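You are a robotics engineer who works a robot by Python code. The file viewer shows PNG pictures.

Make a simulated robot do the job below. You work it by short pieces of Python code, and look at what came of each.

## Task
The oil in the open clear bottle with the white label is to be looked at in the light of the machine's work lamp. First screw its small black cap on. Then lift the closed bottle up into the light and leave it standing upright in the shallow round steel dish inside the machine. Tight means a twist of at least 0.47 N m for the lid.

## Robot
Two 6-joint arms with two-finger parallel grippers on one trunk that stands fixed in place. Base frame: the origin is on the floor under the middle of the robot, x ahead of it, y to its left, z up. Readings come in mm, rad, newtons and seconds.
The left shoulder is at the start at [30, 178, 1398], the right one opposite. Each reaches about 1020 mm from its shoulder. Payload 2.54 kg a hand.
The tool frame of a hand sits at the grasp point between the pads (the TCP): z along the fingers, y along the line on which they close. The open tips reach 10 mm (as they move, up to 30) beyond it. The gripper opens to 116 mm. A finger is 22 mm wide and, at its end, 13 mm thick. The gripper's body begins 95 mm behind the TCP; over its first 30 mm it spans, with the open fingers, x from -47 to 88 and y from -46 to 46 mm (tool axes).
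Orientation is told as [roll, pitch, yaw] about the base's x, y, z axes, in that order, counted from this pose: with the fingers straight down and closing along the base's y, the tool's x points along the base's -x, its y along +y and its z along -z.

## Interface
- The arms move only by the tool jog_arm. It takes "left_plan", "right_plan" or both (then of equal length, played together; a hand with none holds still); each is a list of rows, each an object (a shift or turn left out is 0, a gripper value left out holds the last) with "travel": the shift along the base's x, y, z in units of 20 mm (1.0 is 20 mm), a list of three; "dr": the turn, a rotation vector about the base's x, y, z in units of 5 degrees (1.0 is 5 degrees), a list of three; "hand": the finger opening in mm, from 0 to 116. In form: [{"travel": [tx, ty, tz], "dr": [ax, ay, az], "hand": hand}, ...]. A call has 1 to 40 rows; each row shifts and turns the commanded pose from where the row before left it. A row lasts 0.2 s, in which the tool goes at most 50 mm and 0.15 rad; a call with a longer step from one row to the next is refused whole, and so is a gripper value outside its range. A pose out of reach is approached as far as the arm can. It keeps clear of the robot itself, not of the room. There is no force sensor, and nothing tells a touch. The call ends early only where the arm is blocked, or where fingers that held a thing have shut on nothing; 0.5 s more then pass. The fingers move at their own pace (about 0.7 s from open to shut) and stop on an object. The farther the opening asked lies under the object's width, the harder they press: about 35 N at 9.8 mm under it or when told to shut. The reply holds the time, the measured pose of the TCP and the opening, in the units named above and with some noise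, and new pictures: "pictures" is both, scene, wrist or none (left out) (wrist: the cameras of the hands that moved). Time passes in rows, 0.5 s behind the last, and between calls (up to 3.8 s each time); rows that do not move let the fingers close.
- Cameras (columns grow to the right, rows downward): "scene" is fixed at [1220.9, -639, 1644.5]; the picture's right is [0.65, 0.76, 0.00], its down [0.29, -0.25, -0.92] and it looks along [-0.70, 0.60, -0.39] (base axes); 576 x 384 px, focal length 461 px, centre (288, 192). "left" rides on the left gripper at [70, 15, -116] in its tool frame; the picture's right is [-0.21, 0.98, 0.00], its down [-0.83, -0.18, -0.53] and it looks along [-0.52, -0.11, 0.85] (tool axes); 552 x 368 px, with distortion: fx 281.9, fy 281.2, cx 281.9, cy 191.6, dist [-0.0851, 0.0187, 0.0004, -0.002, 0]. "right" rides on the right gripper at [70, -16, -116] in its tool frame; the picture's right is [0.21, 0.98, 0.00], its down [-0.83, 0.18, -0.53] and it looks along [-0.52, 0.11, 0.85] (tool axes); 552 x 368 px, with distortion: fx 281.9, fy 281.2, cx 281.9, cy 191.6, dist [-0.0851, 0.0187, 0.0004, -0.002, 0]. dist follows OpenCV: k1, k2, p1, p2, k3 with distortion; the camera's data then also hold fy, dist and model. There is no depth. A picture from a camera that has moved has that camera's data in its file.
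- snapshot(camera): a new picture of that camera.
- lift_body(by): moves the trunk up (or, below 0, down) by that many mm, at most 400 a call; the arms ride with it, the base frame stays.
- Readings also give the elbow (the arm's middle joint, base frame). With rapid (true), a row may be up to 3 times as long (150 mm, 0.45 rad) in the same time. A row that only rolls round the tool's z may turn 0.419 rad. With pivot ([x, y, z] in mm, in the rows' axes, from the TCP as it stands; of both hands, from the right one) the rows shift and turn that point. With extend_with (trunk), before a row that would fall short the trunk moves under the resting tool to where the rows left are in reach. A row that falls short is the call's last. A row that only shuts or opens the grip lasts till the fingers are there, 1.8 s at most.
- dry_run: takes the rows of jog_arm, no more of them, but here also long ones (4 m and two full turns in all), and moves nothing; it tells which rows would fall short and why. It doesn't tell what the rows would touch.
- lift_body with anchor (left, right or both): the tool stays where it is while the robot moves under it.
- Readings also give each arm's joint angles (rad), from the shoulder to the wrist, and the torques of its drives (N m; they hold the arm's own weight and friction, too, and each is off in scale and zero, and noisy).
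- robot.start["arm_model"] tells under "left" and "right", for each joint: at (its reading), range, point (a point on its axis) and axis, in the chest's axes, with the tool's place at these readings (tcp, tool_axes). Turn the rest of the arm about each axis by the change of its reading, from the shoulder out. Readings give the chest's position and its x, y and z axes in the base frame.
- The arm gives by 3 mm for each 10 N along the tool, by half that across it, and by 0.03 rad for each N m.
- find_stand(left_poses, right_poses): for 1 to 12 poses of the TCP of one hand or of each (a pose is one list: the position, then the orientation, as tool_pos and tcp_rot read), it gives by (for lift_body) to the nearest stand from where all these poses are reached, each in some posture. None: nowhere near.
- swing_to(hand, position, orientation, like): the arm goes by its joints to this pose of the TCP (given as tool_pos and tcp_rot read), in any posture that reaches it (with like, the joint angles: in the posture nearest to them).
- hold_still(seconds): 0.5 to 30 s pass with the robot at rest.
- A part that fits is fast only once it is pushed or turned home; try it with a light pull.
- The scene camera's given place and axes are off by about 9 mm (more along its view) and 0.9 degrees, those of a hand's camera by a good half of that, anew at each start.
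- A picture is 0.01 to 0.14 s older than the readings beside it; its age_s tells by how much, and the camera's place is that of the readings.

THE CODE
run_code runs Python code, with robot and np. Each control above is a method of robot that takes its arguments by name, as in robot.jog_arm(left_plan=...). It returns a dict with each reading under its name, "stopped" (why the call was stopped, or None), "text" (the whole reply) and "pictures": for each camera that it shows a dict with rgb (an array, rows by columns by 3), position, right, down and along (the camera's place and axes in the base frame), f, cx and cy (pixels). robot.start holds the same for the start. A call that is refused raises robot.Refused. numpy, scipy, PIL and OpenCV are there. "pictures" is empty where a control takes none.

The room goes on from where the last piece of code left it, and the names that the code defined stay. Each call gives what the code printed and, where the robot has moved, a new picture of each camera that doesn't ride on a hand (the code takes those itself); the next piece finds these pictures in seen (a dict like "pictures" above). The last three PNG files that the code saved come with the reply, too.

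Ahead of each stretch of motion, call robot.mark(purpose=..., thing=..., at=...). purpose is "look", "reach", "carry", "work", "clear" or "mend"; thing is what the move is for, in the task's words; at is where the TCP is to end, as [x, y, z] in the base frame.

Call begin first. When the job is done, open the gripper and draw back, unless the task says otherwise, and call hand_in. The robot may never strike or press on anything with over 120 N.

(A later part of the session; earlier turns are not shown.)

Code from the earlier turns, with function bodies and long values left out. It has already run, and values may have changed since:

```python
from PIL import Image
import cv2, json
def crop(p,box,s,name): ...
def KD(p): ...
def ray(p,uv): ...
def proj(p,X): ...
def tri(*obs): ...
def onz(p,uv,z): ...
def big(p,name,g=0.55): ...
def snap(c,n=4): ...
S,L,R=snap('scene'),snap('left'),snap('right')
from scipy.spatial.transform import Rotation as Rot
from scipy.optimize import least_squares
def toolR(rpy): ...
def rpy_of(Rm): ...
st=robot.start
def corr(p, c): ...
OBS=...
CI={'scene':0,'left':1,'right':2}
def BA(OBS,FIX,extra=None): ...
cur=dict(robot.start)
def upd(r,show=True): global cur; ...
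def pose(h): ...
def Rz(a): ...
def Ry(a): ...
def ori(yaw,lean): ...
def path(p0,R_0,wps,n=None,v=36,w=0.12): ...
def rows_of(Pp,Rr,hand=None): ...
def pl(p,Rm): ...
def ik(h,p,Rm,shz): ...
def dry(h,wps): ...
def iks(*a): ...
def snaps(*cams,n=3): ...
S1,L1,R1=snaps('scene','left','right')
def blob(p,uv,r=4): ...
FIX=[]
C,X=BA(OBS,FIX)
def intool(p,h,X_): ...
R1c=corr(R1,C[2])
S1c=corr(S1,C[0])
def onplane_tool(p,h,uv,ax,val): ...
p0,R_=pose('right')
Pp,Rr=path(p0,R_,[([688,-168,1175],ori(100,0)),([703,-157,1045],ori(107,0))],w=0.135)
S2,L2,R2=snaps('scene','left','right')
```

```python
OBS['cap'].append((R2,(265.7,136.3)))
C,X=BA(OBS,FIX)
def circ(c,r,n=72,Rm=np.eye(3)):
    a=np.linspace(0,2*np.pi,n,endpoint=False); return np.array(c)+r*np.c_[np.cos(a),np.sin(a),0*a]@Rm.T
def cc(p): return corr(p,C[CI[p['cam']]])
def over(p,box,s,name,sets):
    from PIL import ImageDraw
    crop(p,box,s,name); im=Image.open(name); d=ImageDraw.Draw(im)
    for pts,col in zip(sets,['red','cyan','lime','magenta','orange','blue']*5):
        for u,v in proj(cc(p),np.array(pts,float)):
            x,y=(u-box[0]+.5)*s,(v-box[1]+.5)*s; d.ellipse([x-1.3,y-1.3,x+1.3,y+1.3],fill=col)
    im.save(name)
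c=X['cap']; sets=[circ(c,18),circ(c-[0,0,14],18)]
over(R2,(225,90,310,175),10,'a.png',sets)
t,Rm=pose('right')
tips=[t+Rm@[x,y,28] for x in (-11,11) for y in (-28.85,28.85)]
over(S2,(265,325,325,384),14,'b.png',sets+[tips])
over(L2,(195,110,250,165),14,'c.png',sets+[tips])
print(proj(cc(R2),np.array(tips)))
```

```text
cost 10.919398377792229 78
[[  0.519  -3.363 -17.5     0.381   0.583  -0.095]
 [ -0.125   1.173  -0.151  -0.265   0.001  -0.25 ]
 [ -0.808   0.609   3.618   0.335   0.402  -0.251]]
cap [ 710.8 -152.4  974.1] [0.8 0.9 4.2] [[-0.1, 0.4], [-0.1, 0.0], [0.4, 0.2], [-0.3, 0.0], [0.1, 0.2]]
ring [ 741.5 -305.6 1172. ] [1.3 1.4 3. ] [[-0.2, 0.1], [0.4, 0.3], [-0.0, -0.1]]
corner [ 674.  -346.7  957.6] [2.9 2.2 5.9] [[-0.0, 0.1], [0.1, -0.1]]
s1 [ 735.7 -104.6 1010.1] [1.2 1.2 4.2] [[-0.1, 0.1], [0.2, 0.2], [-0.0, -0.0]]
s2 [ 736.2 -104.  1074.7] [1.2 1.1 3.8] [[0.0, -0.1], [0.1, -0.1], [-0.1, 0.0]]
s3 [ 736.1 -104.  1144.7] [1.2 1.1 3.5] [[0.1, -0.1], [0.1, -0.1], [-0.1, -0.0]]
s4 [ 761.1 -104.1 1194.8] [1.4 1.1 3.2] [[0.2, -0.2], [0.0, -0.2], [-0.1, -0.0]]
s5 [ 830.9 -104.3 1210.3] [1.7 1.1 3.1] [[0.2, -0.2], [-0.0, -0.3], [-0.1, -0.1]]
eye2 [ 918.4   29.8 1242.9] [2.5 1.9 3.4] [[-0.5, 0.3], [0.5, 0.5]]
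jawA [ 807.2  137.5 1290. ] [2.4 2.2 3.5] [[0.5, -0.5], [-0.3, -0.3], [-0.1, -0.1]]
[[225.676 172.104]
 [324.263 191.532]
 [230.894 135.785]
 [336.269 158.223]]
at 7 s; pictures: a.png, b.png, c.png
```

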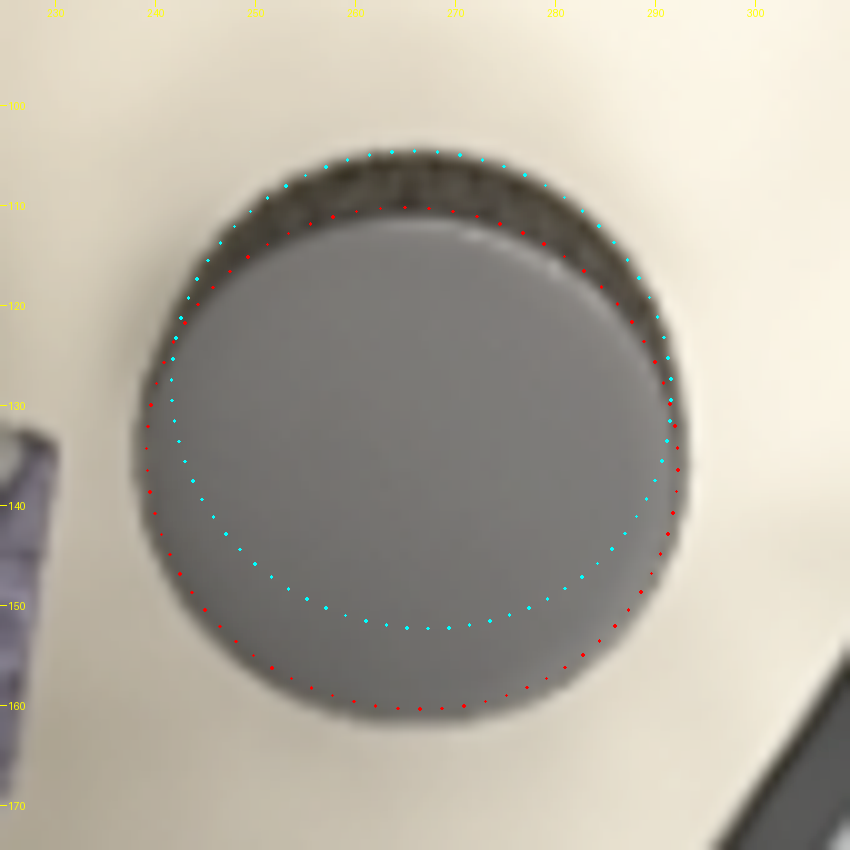

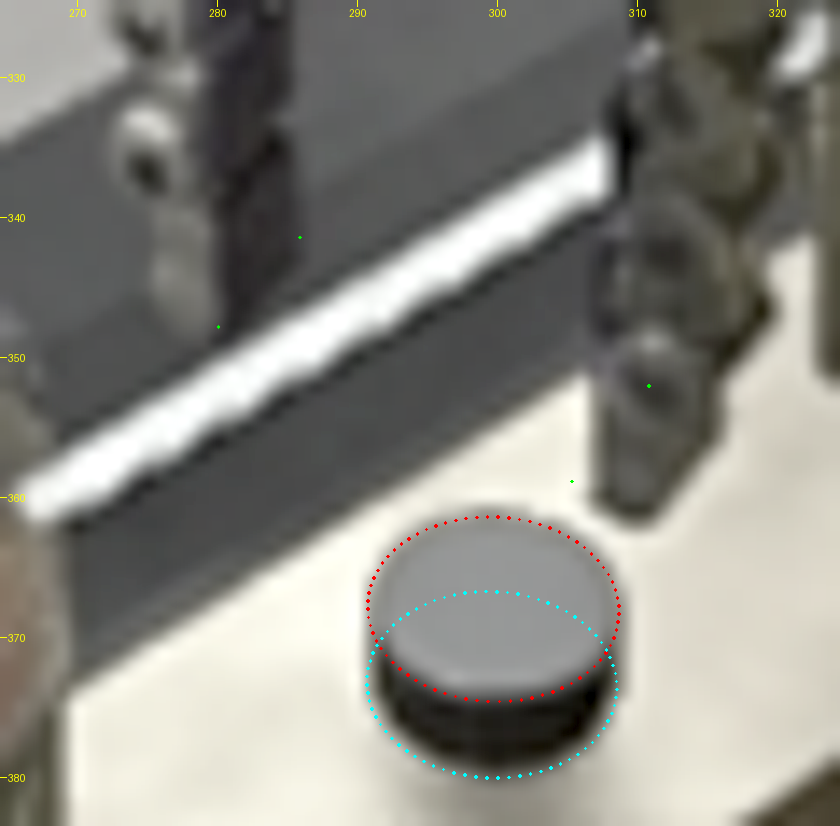

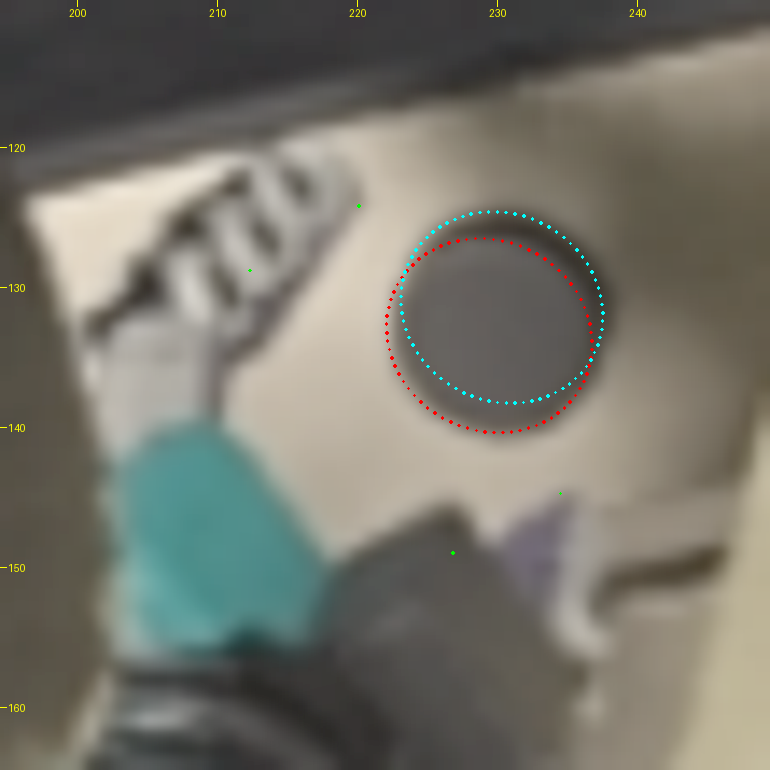

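```python
from scipy.ndimage import map_coordinates
def radial_edges(p,uv,r0,r1,n=36,sign=1,angs=None):
    g=p['rgb'].astype(float).mean(2); out=[]
    for a in (np.linspace(0,2*np.pi,n,endpoint=False) if angs is None else np.radians(angs)):
        rr=np.arange(r0,r1,0.1); x=uv[0]+rr*np.cos(a); y=uv[1]+rr*np.sin(a)
        v=map_coordinates(g,[y,x],order=3); dv=np.gradient(v)*sign; i=np.argmax(dv)
        lo,hi=max(0,i-12),i+13; w=np.clip(dv[lo:hi]-0.3*dv[i],0,None); rm=(w*rr[lo:hi]).sum()/w.sum()
        out.append((uv[0]+rm*np.cos(a),uv[1]+rm*np.sin(a)))
    return np.array(out)
def disc(p,uv,rx,ry):
    u,v=int(round(uv[0])),int(round(uv[1])); s=6
    x0,y0=max(0,u-rx),v-ry
    g=cv2.resize(p['rgb'][y0:v+ry+1,x0:u+rx+1].astype(np.float32).mean(2),None,fx=s,fy=s,interpolation=cv2.INTER_CUBIC)
    c=g[(v-y0)*s,(u-x0)*s]; th=c+0.4*(np.percentile(g,70)-c)
    n,lab,stt,cen=cv2.connectedComponentsWithStats((g<th).astype(np.uint8)); k=lab[(v-y0)*s,(u-x0)*s]
    return (round(float((cen[k][0]+.5)/s-.5+x0),2),round(float((cen[k][1]+.5)/s-.5+y0),2)),(stt[k][2:4]/s).round(1).tolist()
KN={}
for nm,p,l in [('R58',R1,[(195.3,146),(177,170),(151,205.5),(367,179.5),(382.5,209),(405,249)]),('R116',R,[(110,150),(71,179.5),None,(436,213),(465.5,249.5),(506,303)]),('L116',L,[(121,208.5),(90,245),(49,296),(444.5,147.5),(481,177),(535,222)])]:
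    KN[nm]=[]
    for i,uv in enumerate(l):
        if uv is None: KN[nm].append(None); continue
        q=disc(p,uv,[12,15,20][i%3],[7,9,14][i%3]); print(nm,uv,q); KN[nm].append(q[0])
capE=[(S,radial_edges(S,(299.8,370),6,13)),(L,radial_edges(L,(230.3,132.2),5,11)),(R1,radial_edges(R1,(259.2,137.3),8,15)),(R2,radial_edges(R2,(265.6,133.2),25,33))]
for p,e in capE: print(e.mean(0),np.ptp(e,axis=0))
crop(S1,(220,170,275,245),14,'a.png');crop(S2,(265,305,325,370),14,'b.png')
```

```text
R58 (195.3, 146) ((194.85, 145.53), [16.8, 7.2])
R58 (177, 170) ((176.87, 169.58), [20.5, 9.5])
R58 (151, 205.5) ((149.11, 201.6), [36.0, 20.5])
R58 (367, 179.5) ((366.5, 180.3), [14.3, 8.0])
R58 (382.5, 209) ((382.55, 209.0), [17.3, 10.8])
R58 (405, 249) ((404.84, 249.68), [21.2, 24.7])
R116 (110, 150) ((109.63, 149.65), [21.0, 8.7])
R116 (71, 179.5) ((70.17, 179.35), [27.3, 12.8])
R116 (436, 213) ((435.77, 212.67), [16.0, 10.2])
R116 (465.5, 249.5) ((465.09, 249.83), [19.5, 14.0])
R116 (506, 303) ((511.04, 299.89), [33.0, 29.0])
L116 (121, 208.5) ((121.05, 208.2), [16.0, 10.0])
L116 (90, 245) ((90.76, 244.63), [19.7, 13.7])
L116 (49, 296) ((42.78, 292.38), [32.5, 25.0])
L116 (444.5, 147.5) ((444.1, 147.44), [20.7, 9.3])
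L116 (481, 177) ((480.72, 177.06), [26.5, 12.8])
L116 (535, 222) ((536.13, 221.78), [33.8, 29.0])
[299.855 370.089] [18.885 19.419]
[230.417 132.285] [15.868 16.215]
[259.256 137.422] [23.565 24.511]
[265.735 133.397] [55.735 57.501]
at 7 s; pictures: a.png, b.png
```

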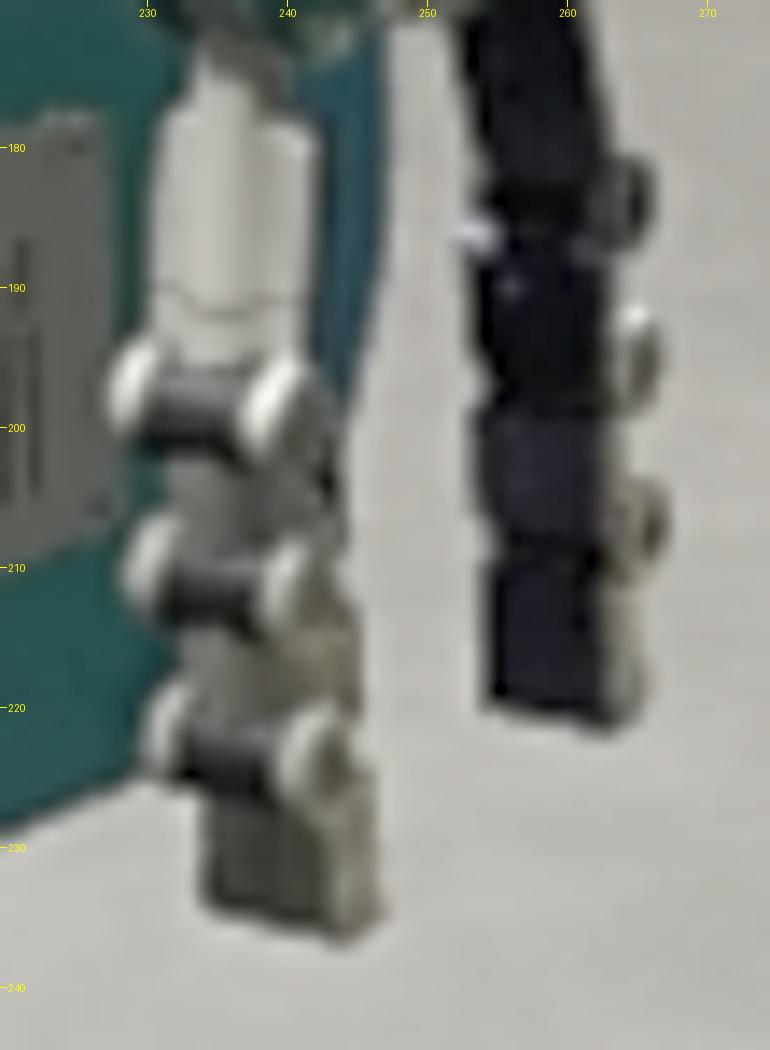

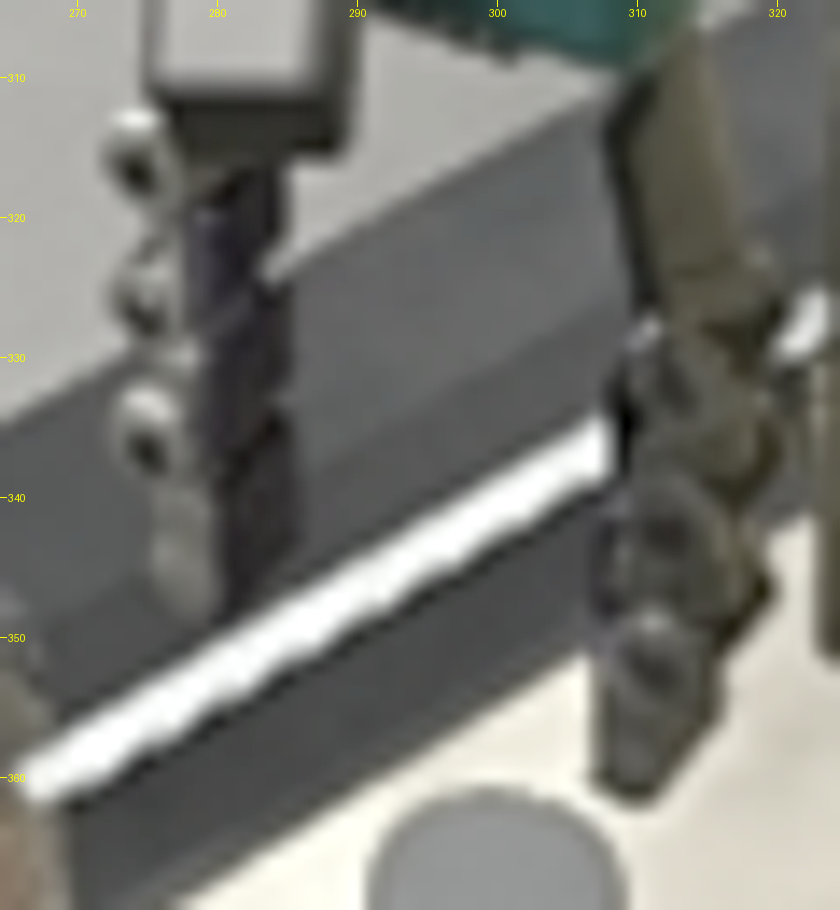

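```python
t0={h:(np.array(st[h+'_tool_pos'],float),toolR(st[h+'_tcp_rot'])) for h in ('left','right')}
for p in (S,L,R): p['tcp']=t0
for i,g in enumerate([(S,L,R),(S1,L1,R1),(S2,L2,R2)]):
    for p in g: p['k']=i
KN['R58'][2]=(151,205.5);KN['R58'][5]=(405,249);KN['R116'][5]=(506,303);KN['L116'][2]=(48.7,296);KN['L116'][5]=(535,222)
# (picture, hand, opening key, side, six uv (-y distal,mid,prox, +y ...))
KOBS=[(R1,'right',58,1,KN['R58']),(R,'right',116,1,KN['R116']),(L,'left',116,1,KN['L116']),
(S1,'right',58,-1,[(243,223.7),(242.3,211.8),(241,199.5),(265.7,207),(265.2,195.3),(264.7,183.9)]),
(S2,'right',58,1,[(311.3,352.7),(312,342.5),(312.8,332.2),(274.7,336.5),(274.5,326.5),(274.3,316.7)]),
(S,'left',116,-1,[(293,74),(292.7,61),(292.5,47.8),(343.5,68.3),(344.5,56.3),(345.5,44)]),
(S,'right',116,-1,[None,None,None,(165.8,84.8),(164.7,72.7),(163.7,60.5)])]
def rays(p,uv):
    K,D=KD(p); xy=cv2.undistortPointsIter(np.array(uv,float)[:,None],K,D,None,None,(3,20,1e-9))[:,0]
    d=xy[:,:1]*p['right']+xy[:,1:]*p['down']+p['along']; return p['position'],d
def cyl_res(p,e,c,r,h):
    o,d=rays(p,e); A=(o+d*((c[2]-o[2])/d[:,2])[:,None])[:,:2]-c[:2]; B=(o+d*((c[2]-h-o[2])/d[:,2])[:,None])[:,:2]-c[:2]
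    t=np.clip(-(A*(B-A)).sum(1)/(((B-A)**2).sum(1)+1e-12),0,1)
    return (np.linalg.norm(A+t[:,None]*(B-A),axis=1)-r)*p['f']/((c-o)@p['along'])
OBS.pop('cap',None)
V={'scene':C[0],'left':C[1],'right':C[2],'capc':np.r_[X['cap'],18.3,14,0],'kn':np.array([11.,10,12,14,20,40]),'kz58':np.array([8.]),'kz116':np.array([-10.])}
for n in OBS: V[n]=X[n]
for k in ('right0','right1','right2','left0'): V[k]=np.zeros(6)
WID={58:57.7,116:116.}
def dpose(V,p,h):
    t,Rm=p['tcp'][h]; e=V.get(h+str(p['k']),np.zeros(6)); return t,Rm,e[:3],Rot.from_rotvec(np.radians(e[3:])).as_matrix()
def cam(V,p,noise=True):
    q=corr(p,V[p['cam']])
    if p['cam']!='scene' and noise:
        t,Rm,dt,dR=dpose(V,p,p['cam']); q['position']=t+dt+dR@(q['position']-t)
        for k in ('right','down','along'): q[k]=dR@q[k]
    return q
EXTRA=[]
def resid(V):
    r={}
    r['prior']=np.r_[V['scene']/[5,5,9,.52,.52,.52],V['left']/[3,3,4,.3,.3,.3],V['right']/[3,3,4,.3,.3,.3],V['capc'][5]/.2]
    r['pose']=np.concatenate([V[k]/[.4,.4,.4,.1,.1,.1] for k in V if k[-1].isdigit() and k.rstrip('0123456789') in('left','right')])
    cs={}
    def cm(p):
        if id(p) not in cs: cs[id(p)]=cam(V,p)
        return cs[id(p)]
    r['pts']=np.concatenate([(proj(cm(p),V[n])[0]-uv)/0.5 for n in OBS for p,uv in OBS[n]])
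    c=V['capc']; r['cap']=np.concatenate([(cyl_res(cm(p),e,c[:3],c[3],c[4])-c[5])/0.6 for p,e in capE])
    kn=V['kn']; o=[]
    for p,h,w,sd,uvs in KOBS:
        z=V['kz%d'%w][0]; T=np.array([[sd*kn[0],s*(WID[w]/2+kn[1+i]),z-[0,kn[4],kn[5]][i]] for s in(-1,1) for i in range(3)])
        t,Rm,dt,dR=dpose(V,p,h); pr=proj(cm(p),t+dt+T@(dR@Rm).T)
        o+=[(pr[i]-uv)/0.5 for i,uv in enumerate(uvs) if uv is not None]
    r['kn']=np.concatenate(o)
    for f in EXTRA: r.update(f(V,cm))
    return r
def solve(show=None):
    global V
    ks=list(V); ix=np.cumsum([0]+[len(V[k]) for k in ks]); un=lambda x:{k:x[ix[i]:ix[i+1]] for i,k in enumerate(ks)}
    s=least_squares(lambda x:np.concatenate(list(resid(un(x)).values())),np.concatenate([V[k] for k in ks]).astype(float),loss='soft_l1',f_scale=2,max_nfev=25,x_scale='jac')
    V=un(s.x); sd=un(np.sqrt(np.diag(np.linalg.inv(s.jac.T@s.jac))))
    print({k:(round(float(np.sqrt((v**2).mean())),2),round(float(abs(v).max()),1)) for k,v in resid(V).items()})
    for k in ks:
        if show is None or k in show: print(k,V[k].round(2),sd[k].round(2))
solve()
def cc(p): return cam(V,p)
print('tips',onplane_tool(cc(S1),'right',(254,220.2),1,28.85),onplane_tool(cc(S1),'right',(262,221.8),1,28.85),onplane_tool(cc(S),'left',(332,81),1,58),onplane_tool(cc(S),'left',(340,82),1,58))
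print([onplane_tool(cam(V,R1,False),'right',uv,0,x) for x in (9,10,11) for uv in [(334,156),(230,133)]])
```

```text
{'prior': (0.83, 2.4), 'pose': (0.36, 0.9), 'pts': (0.49, 1.8), 'cap': (0.25, 0.9), 'kn': (0.81, 3.6)}
scene [  1.35  -0.91 -21.7    0.57   0.41  -0.22] [2.49 3.04 1.51 0.15 0.16 0.07]
left [-0.19  1.29  1.17 -0.18 -0.1  -0.28] [0.34 1.35 2.1  0.12 0.12 0.06]
right [-0.28 -0.47  3.22  0.27  0.39 -0.17] [0.3  1.35 2.1  0.1  0.1  0.06]
capc [ 710.46 -152.92  974.71   18.76   13.4    -0.03] [0.44 0.53 2.77 0.19 0.64 0.11]
kn [12.57 12.29 12.92 13.38 23.91 47.78] [0.49 0.24 0.23 0.23 0.23 0.27]
kz58 [5.46] [2.49]
kz116 [-12.86] [2.46]
ring [ 741.17 -306.52 1170.99] [0.79 0.67 2.53]
corner [ 672.7  -347.1   958.73] [1.77 1.62 4.21]
s1 [ 735.07 -105.21 1009.95] [0.82 0.9  2.86]
s2 [ 735.55 -104.59 1074.56] [0.79 0.82 2.74]
s3 [ 735.36 -104.61 1144.53] [0.77 0.75 2.63]
s4 [ 760.4  -104.65 1194.63] [0.82 0.72 2.56]
s5 [ 830.55 -104.87 1210.02] [0.88 0.76 2.55]
eye2 [ 917.82   29.25 1242.98] [1.27 1.56 2.71]
jawA [ 806.08  136.29 1290.52] [0.94 0.96 2.61]
right0 [ 0.02 -0.05 -0.23 -0.04  0.03 -0.01] [0.39 0.37 0.38 0.09 0.08 0.08]
right1 [ 0.18 -0.13 -0.07 -0.09 -0.01 -0.05] [0.36 0.35 0.34 0.09 0.09 0.09]
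right2 [-0.17  0.19  0.12  0.03  0.02  0.  ] [0.38 0.39 0.39 0.1  0.1  0.1 ]
left0 [-0.05 -0.    0.16 -0.05 -0.02  0.01] [0.37 0.37 0.36 0.09 0.09 0.09]
tips [ 7.9 28.9 32.6] [-10.1  28.9  32.7] [ 7.4 58.  14.2] [-15.4  58.   13.5]
[array([ 9. , 30.8, 35.3]), array([  9. , -29.4,  37.2]), array([10. , 30.1, 32.8]), array([ 10. , -29.2,  34.7]), array([11. , 29.3, 30.3]), array([ 11. , -28.9,  32.2])]
at 7 s; pictures: none, as the robot has not moved
```

```python
EXTRA.append(lambda V,cm:{'gauge':(V['kz116']+16.5)/0.8})
robot.mark(purpose='reach',thing='small black cap',at=[710.5,-153,998])
p0,R_=pose('right')
Pp,Rr=path(p0,R_,[([710.3,-153.2,1020],ori(107,0)),([710.9,-153,998],ori(107,0))],n=5)
r=upd(robot.jog_arm(right_plan=rows_of(Pp,Rr)),False)
print(pose('right')[0],cur['right_tcp_rot'],cur['right_joint torques'],r['stopped'])
def grab(k):
    g=snaps('scene','left','right')
    for p in g: p['k']=k
    return g
S3,L3,R3=grab(3)
c=V['capc'];sets=[circ(c[:3],c[3]),circ(c[:3]-[0,0,c[4]],c[3])]
over(R3,(190,100,380,240),6,'a.png',sets)
over(S3,(265,325,325,384),14,'b.png',sets)
```

```text
[ 710.7 -154.4  998.5] [-0.007, -0.001, 1.865] [0.6, -42.09, -0.01, -13.93, -0.07, 0.01, 0.1] None
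at 9 s; pictures: scene, a.png, b.png
```

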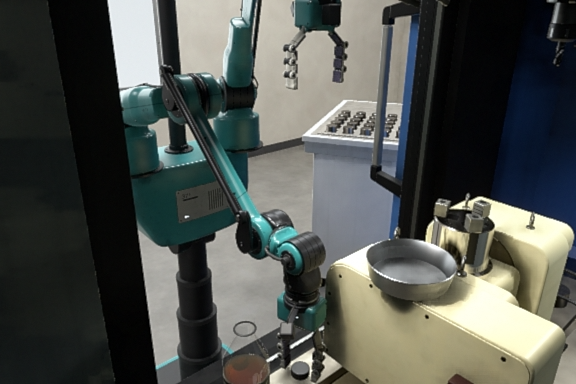

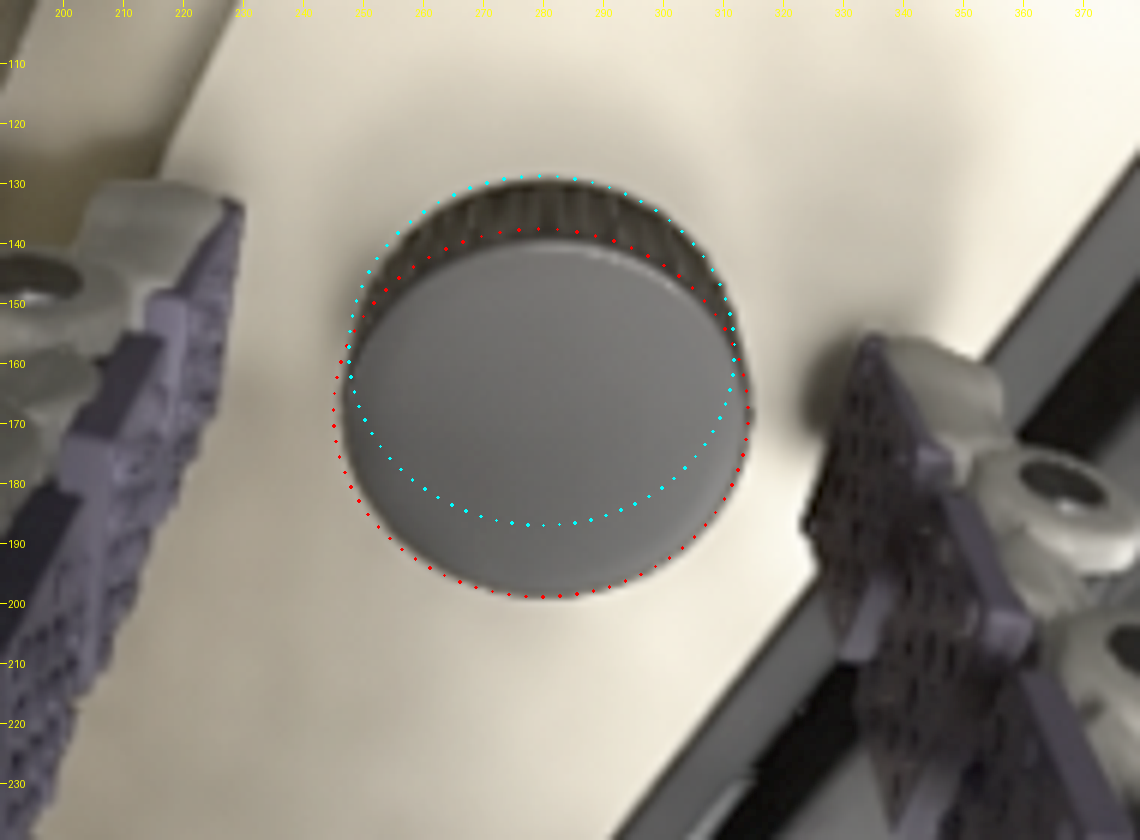

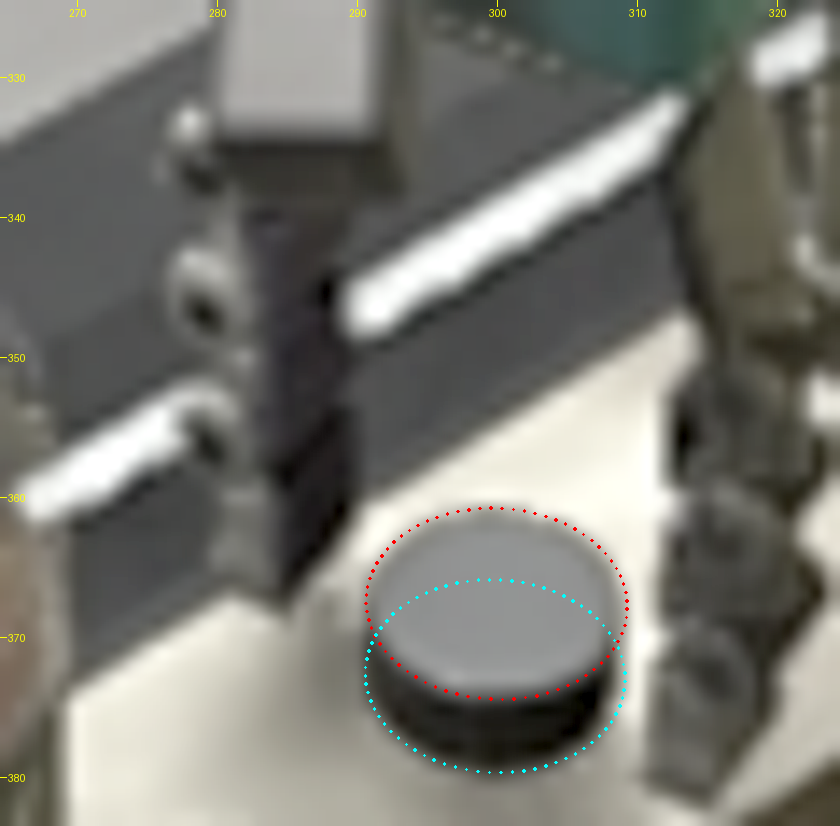

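```python
capE.append((R3,radial_edges(R3,(280.6,164),31,38)))
V['right3']=np.zeros(6)
KOBS.append((S3,'right',58,1,[(315.5,373.3),(316.3,363.5),None,(279.3,356.3),(279,346.7),(278.8,337)]))
solve(['scene','right','left','capc','ring','kz58','kz116','right3','corner'])
print(intool(R3,'right',V['capc'][:3]))
```

```text
{'prior': (0.89, 2.5), 'pose': (0.41, 1.2), 'pts': (0.48, 1.7), 'cap': (0.25, 1.0), 'kn': (0.82, 3.5), 'gauge': (0.48, 0.5)}
scene [  1.15  -3.23 -22.77   0.62   0.41  -0.21] [2.44 2.48 1.06 0.14 0.15 0.07]
left [-0.12  3.21 -1.63 -0.15 -0.11 -0.28] [0.33 0.66 0.78 0.11 0.12 0.06]
right [-0.36  1.45  0.42  0.31  0.42 -0.16] [0.3  0.64 0.8  0.09 0.1  0.06]
capc [ 710.11 -152.92  978.04   18.77   13.43   -0.04] [0.37 0.47 1.2  0.17 0.46 0.1 ]
kz58 [2.24] [0.82]
kz116 [-16.11] [0.79]
ring [ 740.98 -306.55 1174.18] [0.78 0.64 1.12]
corner [ 672.31 -347.06  962.08] [1.75 1.61 3.46]
right3 [ 0.29  0.08  0.05 -0.04  0.02 -0.01] [0.33 0.3  0.35 0.1  0.1  0.1 ]
[-1.6  0.3 20.5]
at 9 s; pictures: none, as the robot has not moved
```

```python
r=upd(robot.jog_arm(right_plan=[{'travel':[-0.5/20,1.4/20,-1.0/20],'hand':44},{'hand':20}]))
S4,L4,R4=grab(4)
c=V['capc'];sets=[circ(c[:3],c[3]),circ(c[:3]-[0,0,c[4]],c[3])]
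over(R4,(170,100,400,280),5,'a.png',sets)
over(S4,(265,325,325,384),14,'b.png',sets)
```

```text
time_s: 9.4
left_tool_pos: [564.6, 9.7, 1516.1]
left_tcp_rot: [0.002, 0.002, 0.001]
left_gripper_width: 116.0
left_joint angles: [-0.307, 0.377, 0.0, 1.454, -0.002, 1.569, 0.307]
left_joint torques: [0.26, -23.19, 1.41, -13.05, -0.16, -0.25, 0.3]
left_elbow: [153.7, 139.7, 1727.7]
right_tool_pos: [710.4, -152.7, 998.1]
right_tcp_rot: [-0.005, -0.001, 1.865]
right_gripper_width: 37.4
right_joint angles: [-0.037, 1.344, 0.0, 2.354, 0.002, 1.562, -1.827]
right_joint torques: [-0.08, -42.59, 0.22, -13.38, 0.14, 0.08, 0.09]
right_elbow: [372.5, -165.6, 1478.9]
right joints allow a turn about the tool's z of: [4.712, -1.047]
trunk travel left (down, up): [-446.0, 94.0]
chest position: [6.2, 0.0, 1397.1]
chest axes: [[1.0, 0.0, -0.0037], [0.0, 1.0, 0.0004], [0.0037, -0.0004, 1.0]]
at 9 s; pictures: scene, a.png, b.png
```

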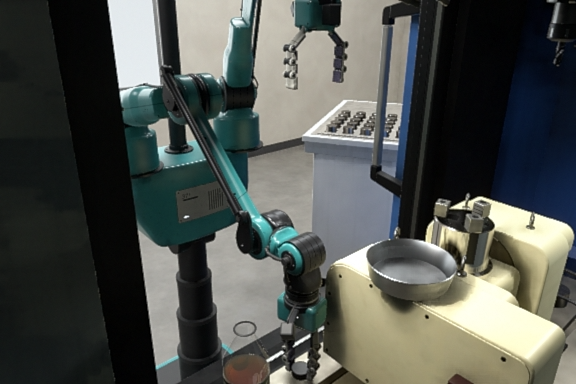

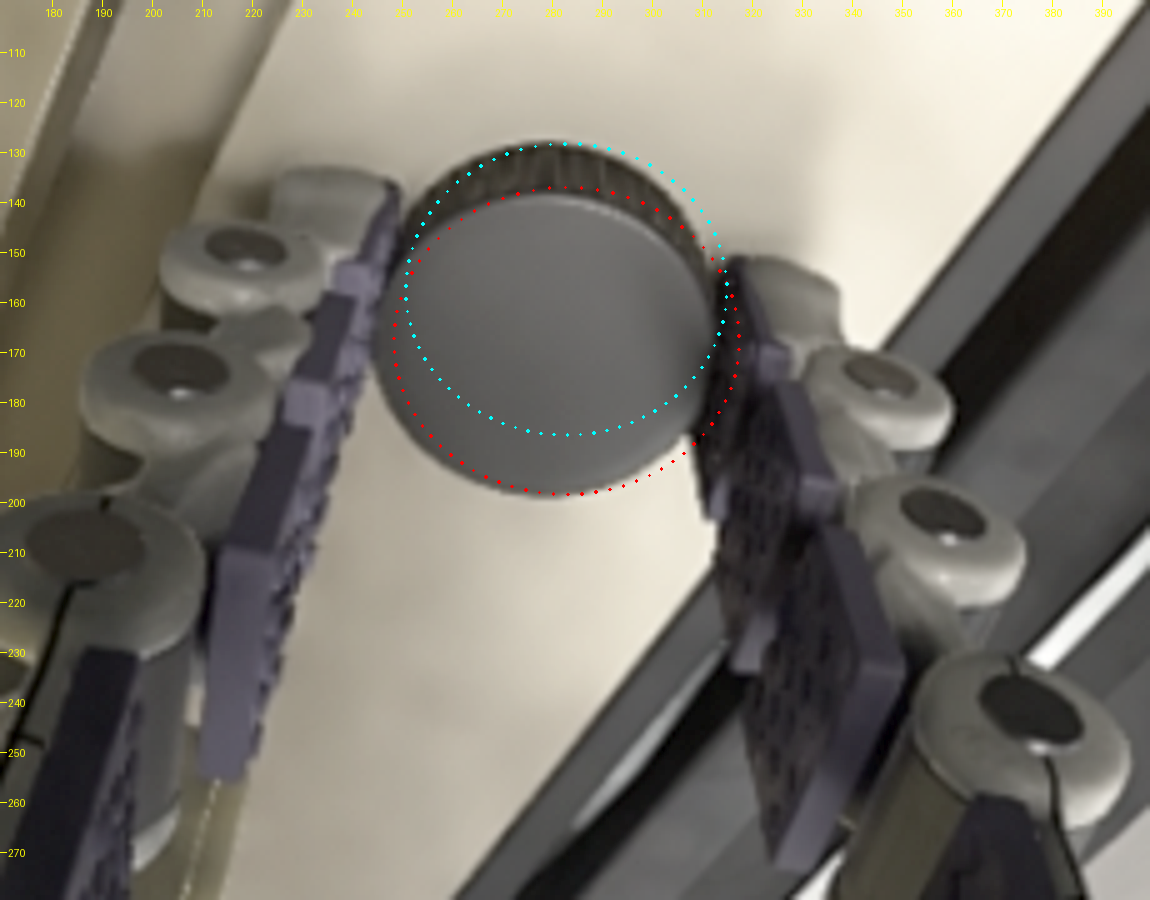

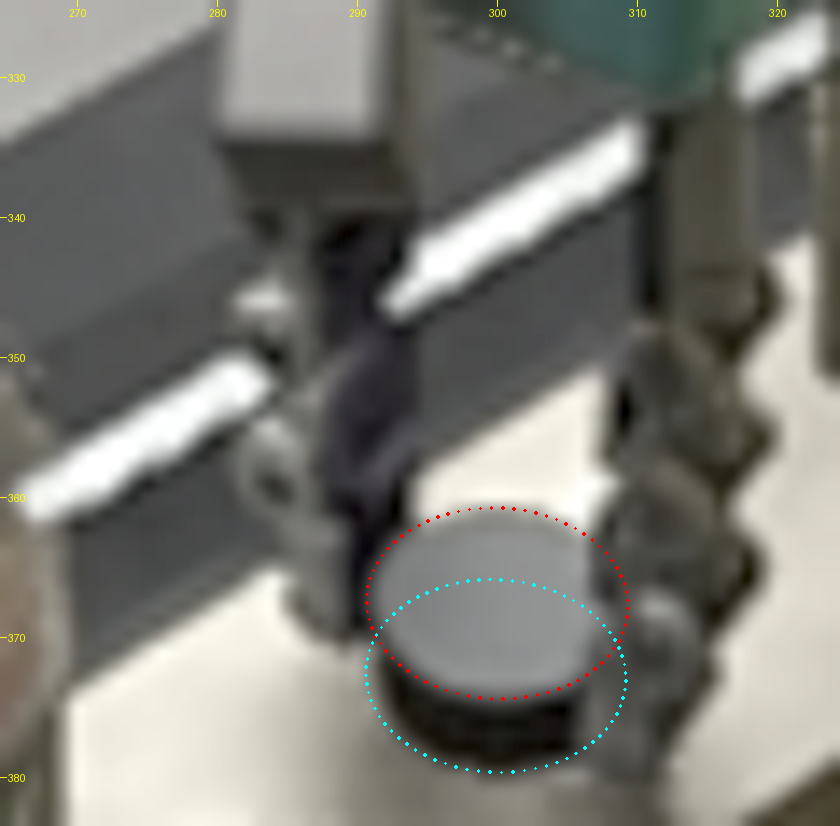

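```python
crop(S4,(110,30,330,270),4,'a.png')
crop(L4,(0,30,240,240),4,'b.png')
crop(R,(90,40,290,368),3,'c.png')
```

```text
at 9 s; pictures: a.png, b.png, c.png
```

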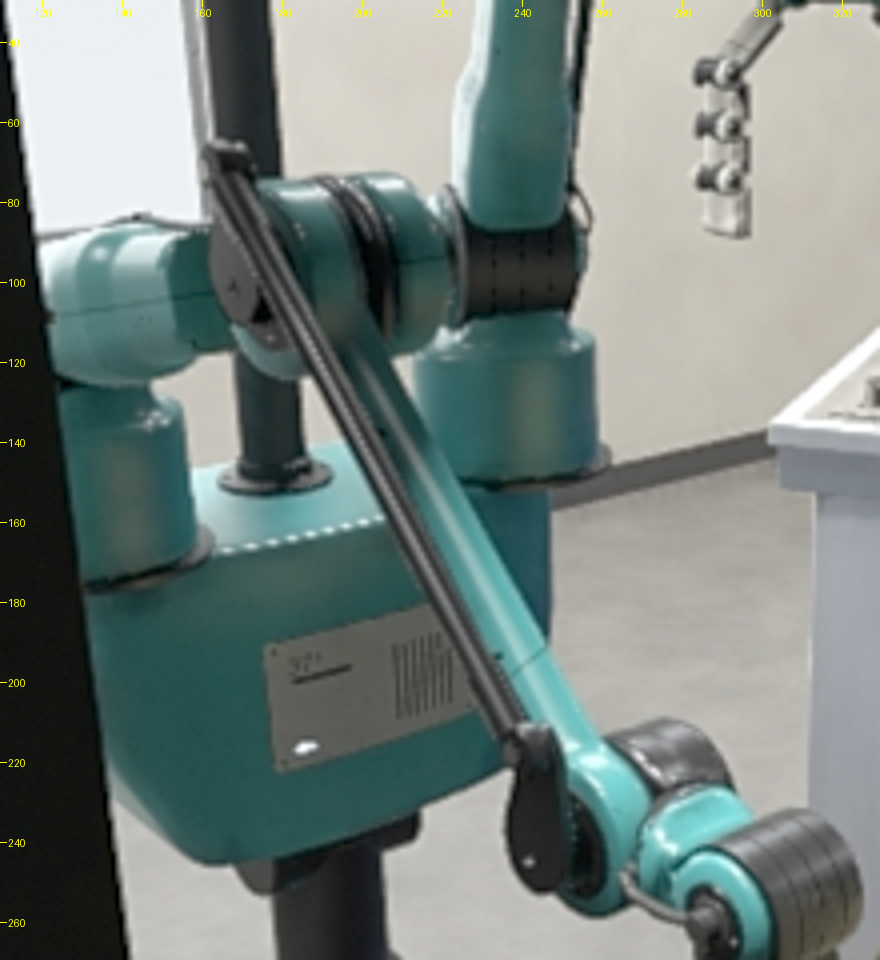

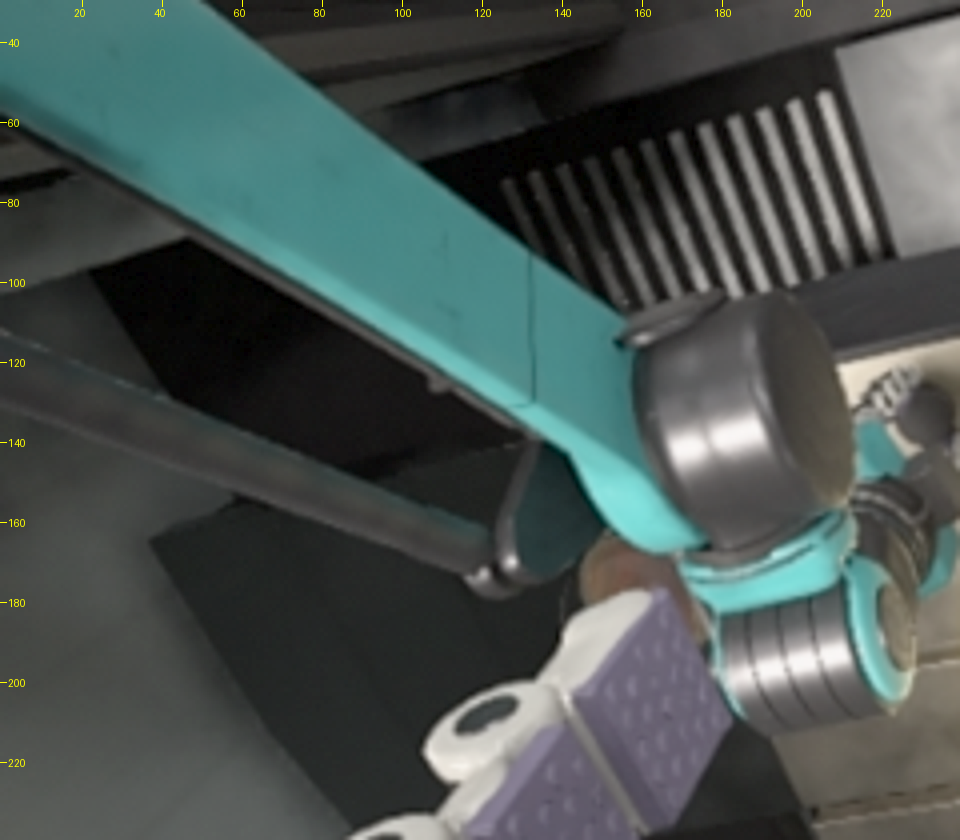

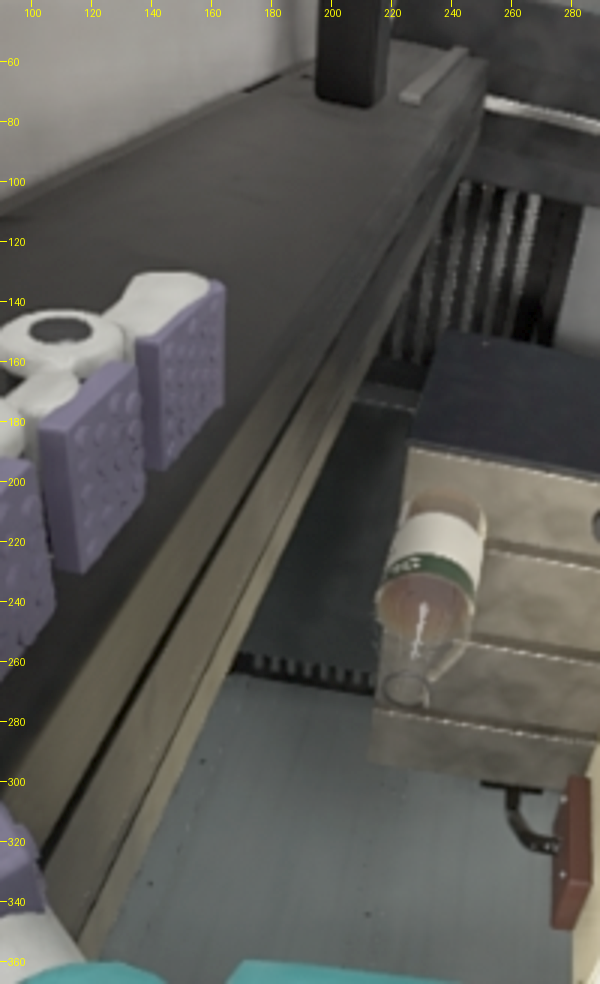

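```python
print('rod end',tri((cc(S4),(240,213)),(cc(L4),(122,175))))
o,d=ray(cc(S4),(167.5,100.5)); print('elbow plate',o+d*(375-o[0])/d[0], cur['right_elbow'])
o,d=ray(cc(S4),(241.5,243)); print('wrist plate',o+d*(612-o[0])/d[0])
o,d=ray(cc(L4),(200,130)); print('inner drum',o+d*(1243-o[2])/d[2])
def az(p,uv): o,d=ray(cc(p),uv); return o[:2],d[:2]/np.linalg.norm(d[:2])
def x2(a,b):
    s=np.linalg.solve(np.c_[a[1],-b[1]],b[0]-a[0]); return (a[0]+s[0]*a[1]).round(1)
for nm,ru in [('outer',(222,110)),('e1',(100,292)),('gap',(110,318)),('in',(118,352)),('in2',(130,342)),('in2b',(190,215))]:
    print(nm,[x2(az(R,ru),az(L,lu)).tolist() for lu in [(50,1),(50,17),(50,34),(50,42),(50,52),(50,57),(30,70)]])
print('S',[x2(az(S,(130,170)),az(L,lu)).tolist() for lu in [(50,1),(50,17),(50,34),(50,42),(50,52),(50,57),(30,70)]])
print('rail',tri((cc(R),(251.5,74)),(cc(L),(152,22))),tri((cc(R),(251.5,74)),(cc(L),(152,22)),(cc(R2),(496,65))))
```

```text
rod end (array([ 624. , -223.3, 1310.5]), [1.8, 1.8])
elbow plate [ 375.    -219.617 1472.448] [372.5, -165.6, 1478.9]
wrist plate [ 612.    -216.151 1243.294]
inner drum [ 608.677 -120.946 1243.   ]
outer [[378.8, -342.6], [400.4, -352.4], [424.0, -363.0], [435.3, -368.1], [449.7, -374.5], [456.9, -377.8], [469.3, -383.3]]
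e1 [[377.9, -345.6], [399.5, -356.0], [423.2, -367.3], [434.6, -372.8], [449.0, -379.7], [456.4, -383.2], [468.9, -389.2]]
gap [[380.6, -337.0], [402.2, -345.5], [425.6, -354.7], [436.7, -359.1], [450.8, -364.7], [457.9, -367.5], [470.0, -372.3]]
in [[383.3, -328.6], [404.8, -335.4], [427.8, -342.7], [438.7, -346.1], [452.5, -350.5], [459.4, -352.7], [471.0, -356.4]]
in2 [[384.1, -326.0], [405.5, -332.3], [428.5, -339.1], [439.3, -342.3], [452.9, -346.3], [459.8, -348.3], [471.4, -351.7]]
in2b [[384.6, -324.6], [406.0, -330.6], [428.8, -337.0], [439.7, -340.1], [453.2, -343.9], [460.0, -345.8], [471.5, -349.1]]
S [[386.3, -319.2], [406.8, -327.2], [429.1, -335.9], [439.7, -340.0], [453.1, -345.3], [459.8, -347.9], [471.3, -352.4]]
rail (array([ 417.3, -344.7,  712.2]), [0.4, 0.4]) (array([ 417.9, -345.1,  706.1]), [0.3, 2.3, 2.0])
at 9 s; pictures: none, as the robot has not moved
```

```python
b=V['ring']; print(b)
def bc(z,r): return circ([b[0],b[1],z],r)
sets=[bc(b[2],16.3),bc(1084,37),bc(964.6,37),bc(1115,37)]
over(R1,(55,60,205,200),7,'a.png',sets)
over(S,(205,305,285,384),10,'b.png',sets)
over(R,(195,190,275,290),9,'c.png',sets)
```

```text
[ 740.981 -306.552 1174.185]
at 9 s; pictures: a.png, b.png, c.png
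```

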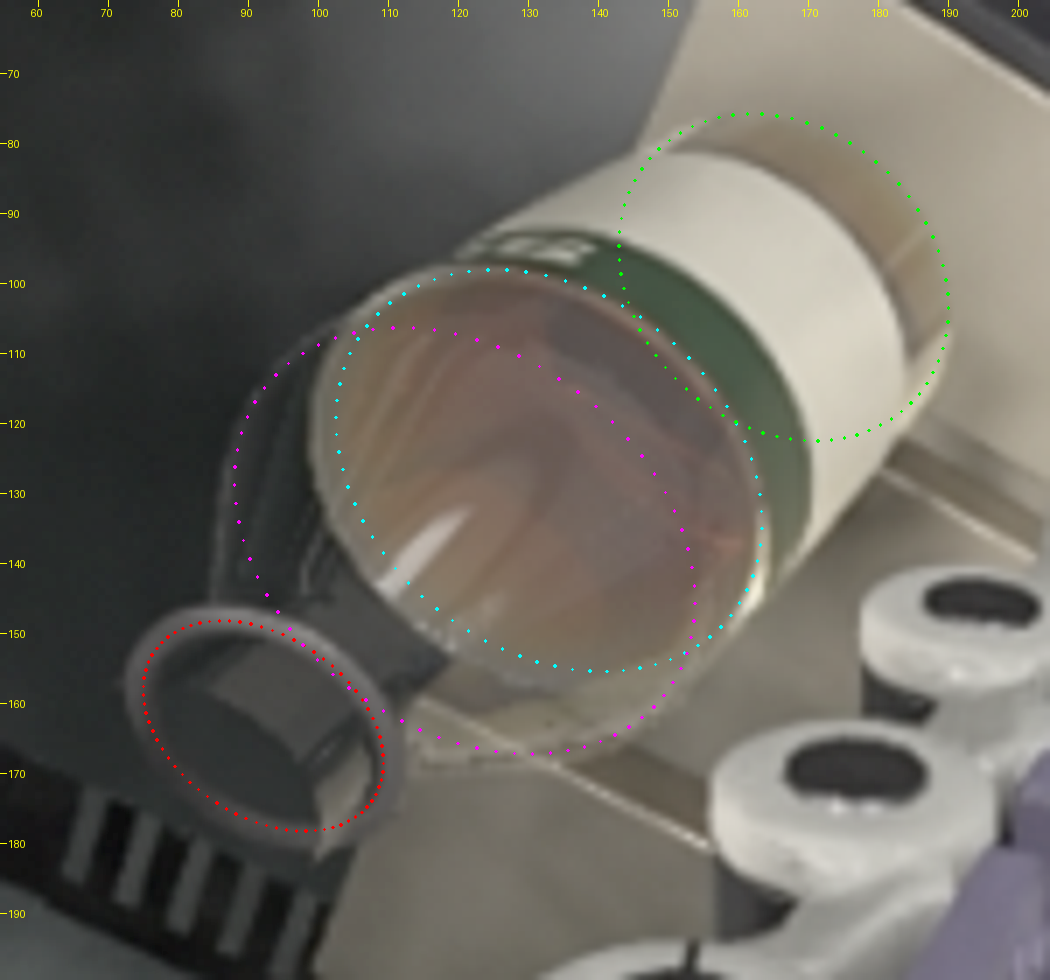

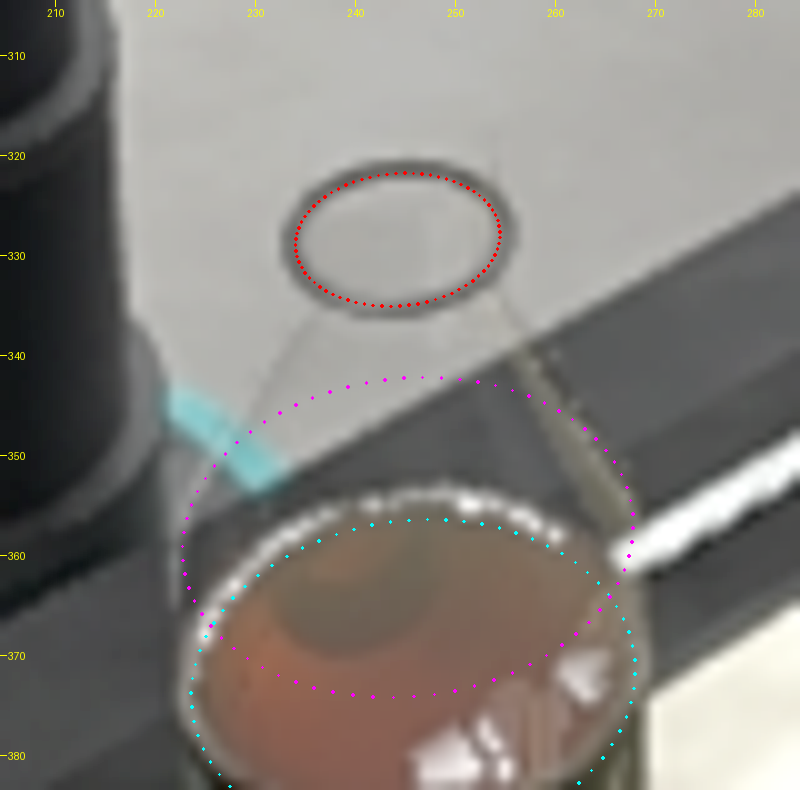

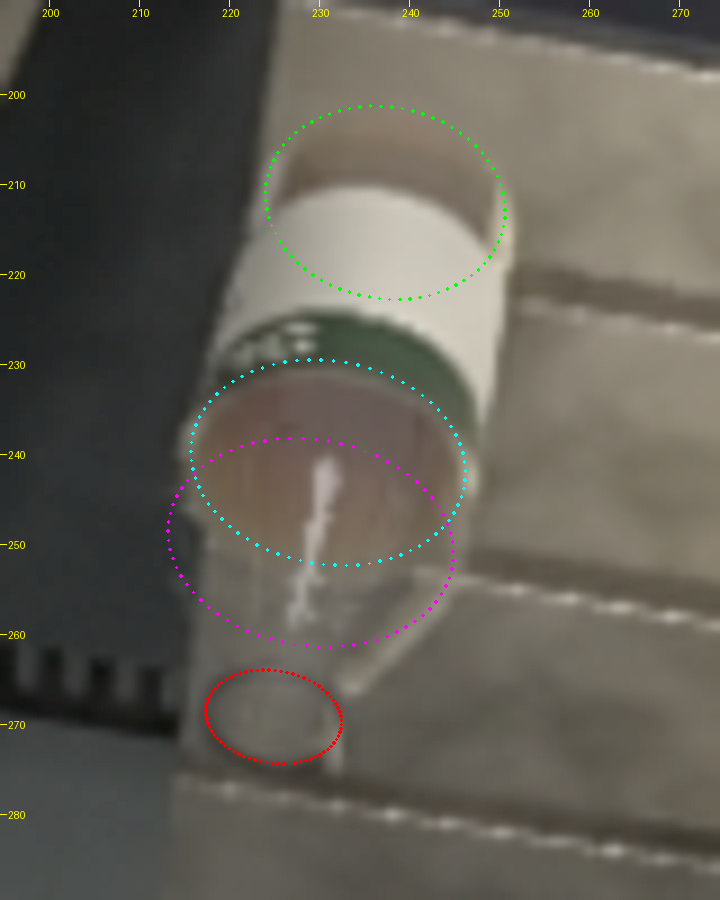

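```python
def skel(h,p,Rm,w):
    sh=np.array([30,178 if h=='left' else -178,1398.]); k=ik(h,p,Rm,1398); u=np.array([np.cos(k['az']),np.sin(k['az']),0])
    el=sh+353.6*(u*np.sin(k['j2'])+np.array([0,0,1])*np.cos(k['j2'])); wr=p-245*Rm[:,2]; j5=wr-100*u
    T=lambda *v:p+Rm@np.array(v)
    segs=[(sh,el,60),(el,j5,60),(j5,wr,50),(wr,T(0,0,-120),52),(T(70,0,-120),T(70,0,-121),35),(T(0,w/2+10,-60),T(0,w/2+8,20),15),(T(0,-w/2-10,-60),T(0,-w/2-8,20),15)]
    return np.array([np.r_[a+(b-a)*t,r] for a,b,r in segs for t in np.linspace(0,1,8)])
def gap(A,B): return (np.linalg.norm(A[:,None,:3]-B[None,:,:3],axis=2)-A[:,None,3]-B[None,:,3]).min()
RL=ori(-34.3,65); ax=np.array([741,-306.5,1082]); GL=ax-10*RL[:,2]; preL=GL-80*RL[:,2]; print(GL,preL)
p0,R_=pose('right')
PR,RR=path(p0,R_,[([708,-157,1100],ori(107,0)),([714,-195,1222],ori(120,0)),([728,-250,1248],ori(138,0)),([741,-306.3,1245],ori(152,0))],n=14)
p0,R_=pose('left')
PL,RLs=path(p0,R_,[([590,-45,1320],ori(-18,38)),([640,-205,1165],ori(-32,62)),(preL,RL)],n=21)
rr=rows_of(PR,RR)+[{}]*7; rl=rows_of(PL,RLs)
print([round(gap(skel('left',PL[i],RLs[i].as_matrix(),116),skel('right',PR[min(i,14)],RR[min(i,14)].as_matrix(),37))) for i in range(22)])
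print([iks('left',PL[i],RLs[i].as_matrix(),1398)['j4'] for i in range(22)])
print(max(np.linalg.norm(x['travel'])*20 for x in rl+rr[:14]))
rr=rr[:14]+[{'travel':[0,0,0]}]*7
print(robot.dry_run(left_plan=rl,right_plan=rr)['text'])
```

```text
[ 733.513 -301.393 1086.226] [ 673.617 -260.534 1120.036]
[109, 98, 79, 51, 27, 15, 21, 40, 69, 91, 108, 124, 138, 141, 134, 127, 119, 111, 106, 99, 98, 96]
[1.46, 1.49, 1.57, 1.67, 1.77, 1.88, 1.98, 2.09, 2.2, 2.32, 2.41, 2.5, 2.58, 2.65, 2.71, 2.75, 2.78, 2.81, 2.8, 2.78, 2.76, 2.74]
38.25630385043833
every row is in reach
at 9 s; pictures: scene
```

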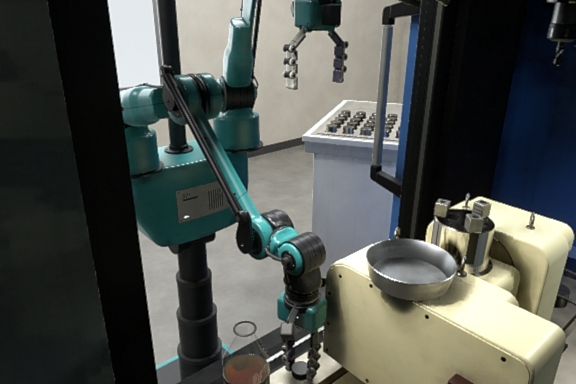

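```python
Z={'travel':[0,0,0]}
dl=6
g=[round(gap(skel('left',PL[max(0,i-dl)],RLs[max(0,i-dl)].as_matrix(),116),skel('right',PR[min(i,14)],RR[min(i,14)].as_matrix(),37))) for i in range(22+dl)]
print(g); assert min(g)>35
robot.mark(purpose='carry',thing='small black cap',at=[741,-306.3,1245])
r=upd(robot.jog_arm(left_plan=[Z]*dl+rl,right_plan=rr+[Z]*dl))
S5,L5,R5=grab(5)
crop(S5,(170,240,330,384),6,'a.png');big(L5,'b.png',.7);big(R5,'c.png',.7)
```

```text
[109, 104, 93, 80, 68, 56, 51, 51, 59, 68, 80, 96, 116, 132, 142, 143, 144, 146, 149, 142, 134, 127, 119, 111, 106, 99, 98, 96]
time_s: 16.0
left_tool_pos: [672.7, -259.7, 1122.3]
left_tcp_rot: [0.002, -1.133, -0.605]
left_gripper_width: 116.0
left_joint angles: [-0.599, 1.185, 0.0, 2.754, 0.009, 0.435, -0.01]
left_joint torques: [0.58, -30.84, 1.64, -8.23, -0.08, -1.86, 0.2]
left_elbow: [303.5, -6.1, 1531.1]
right_tool_pos: [742.4, -306.8, 1244.8]
right_tcp_rot: [0.0, 0.002, 2.651]
right_gripper_width: 37.4
right_joint angles: [0.176, 1.026, 0.0, 1.843, -0.002, 1.564, -2.827]
right_joint torques: [0.51, -42.67, 0.17, -18.26, -0.09, 0.12, 0.04]
right_elbow: [328.6, -230.3, 1582.1]
left joints allow a turn about the tool's z of: [2.967, -2.967]
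right joints allow a turn about the tool's z of: [5.76, -0.175]
trunk travel left (down, up): [-446.0, 94.0]
chest position: [5.3, -3.3, 1396.6]
chest axes: [[1.0, 0.0, -0.0039], [0.0, 1.0, 0.0015], [0.0039, -0.0015, 1.0]]
at 16 s; pictures: scene, a.png, b.png, c.png
```

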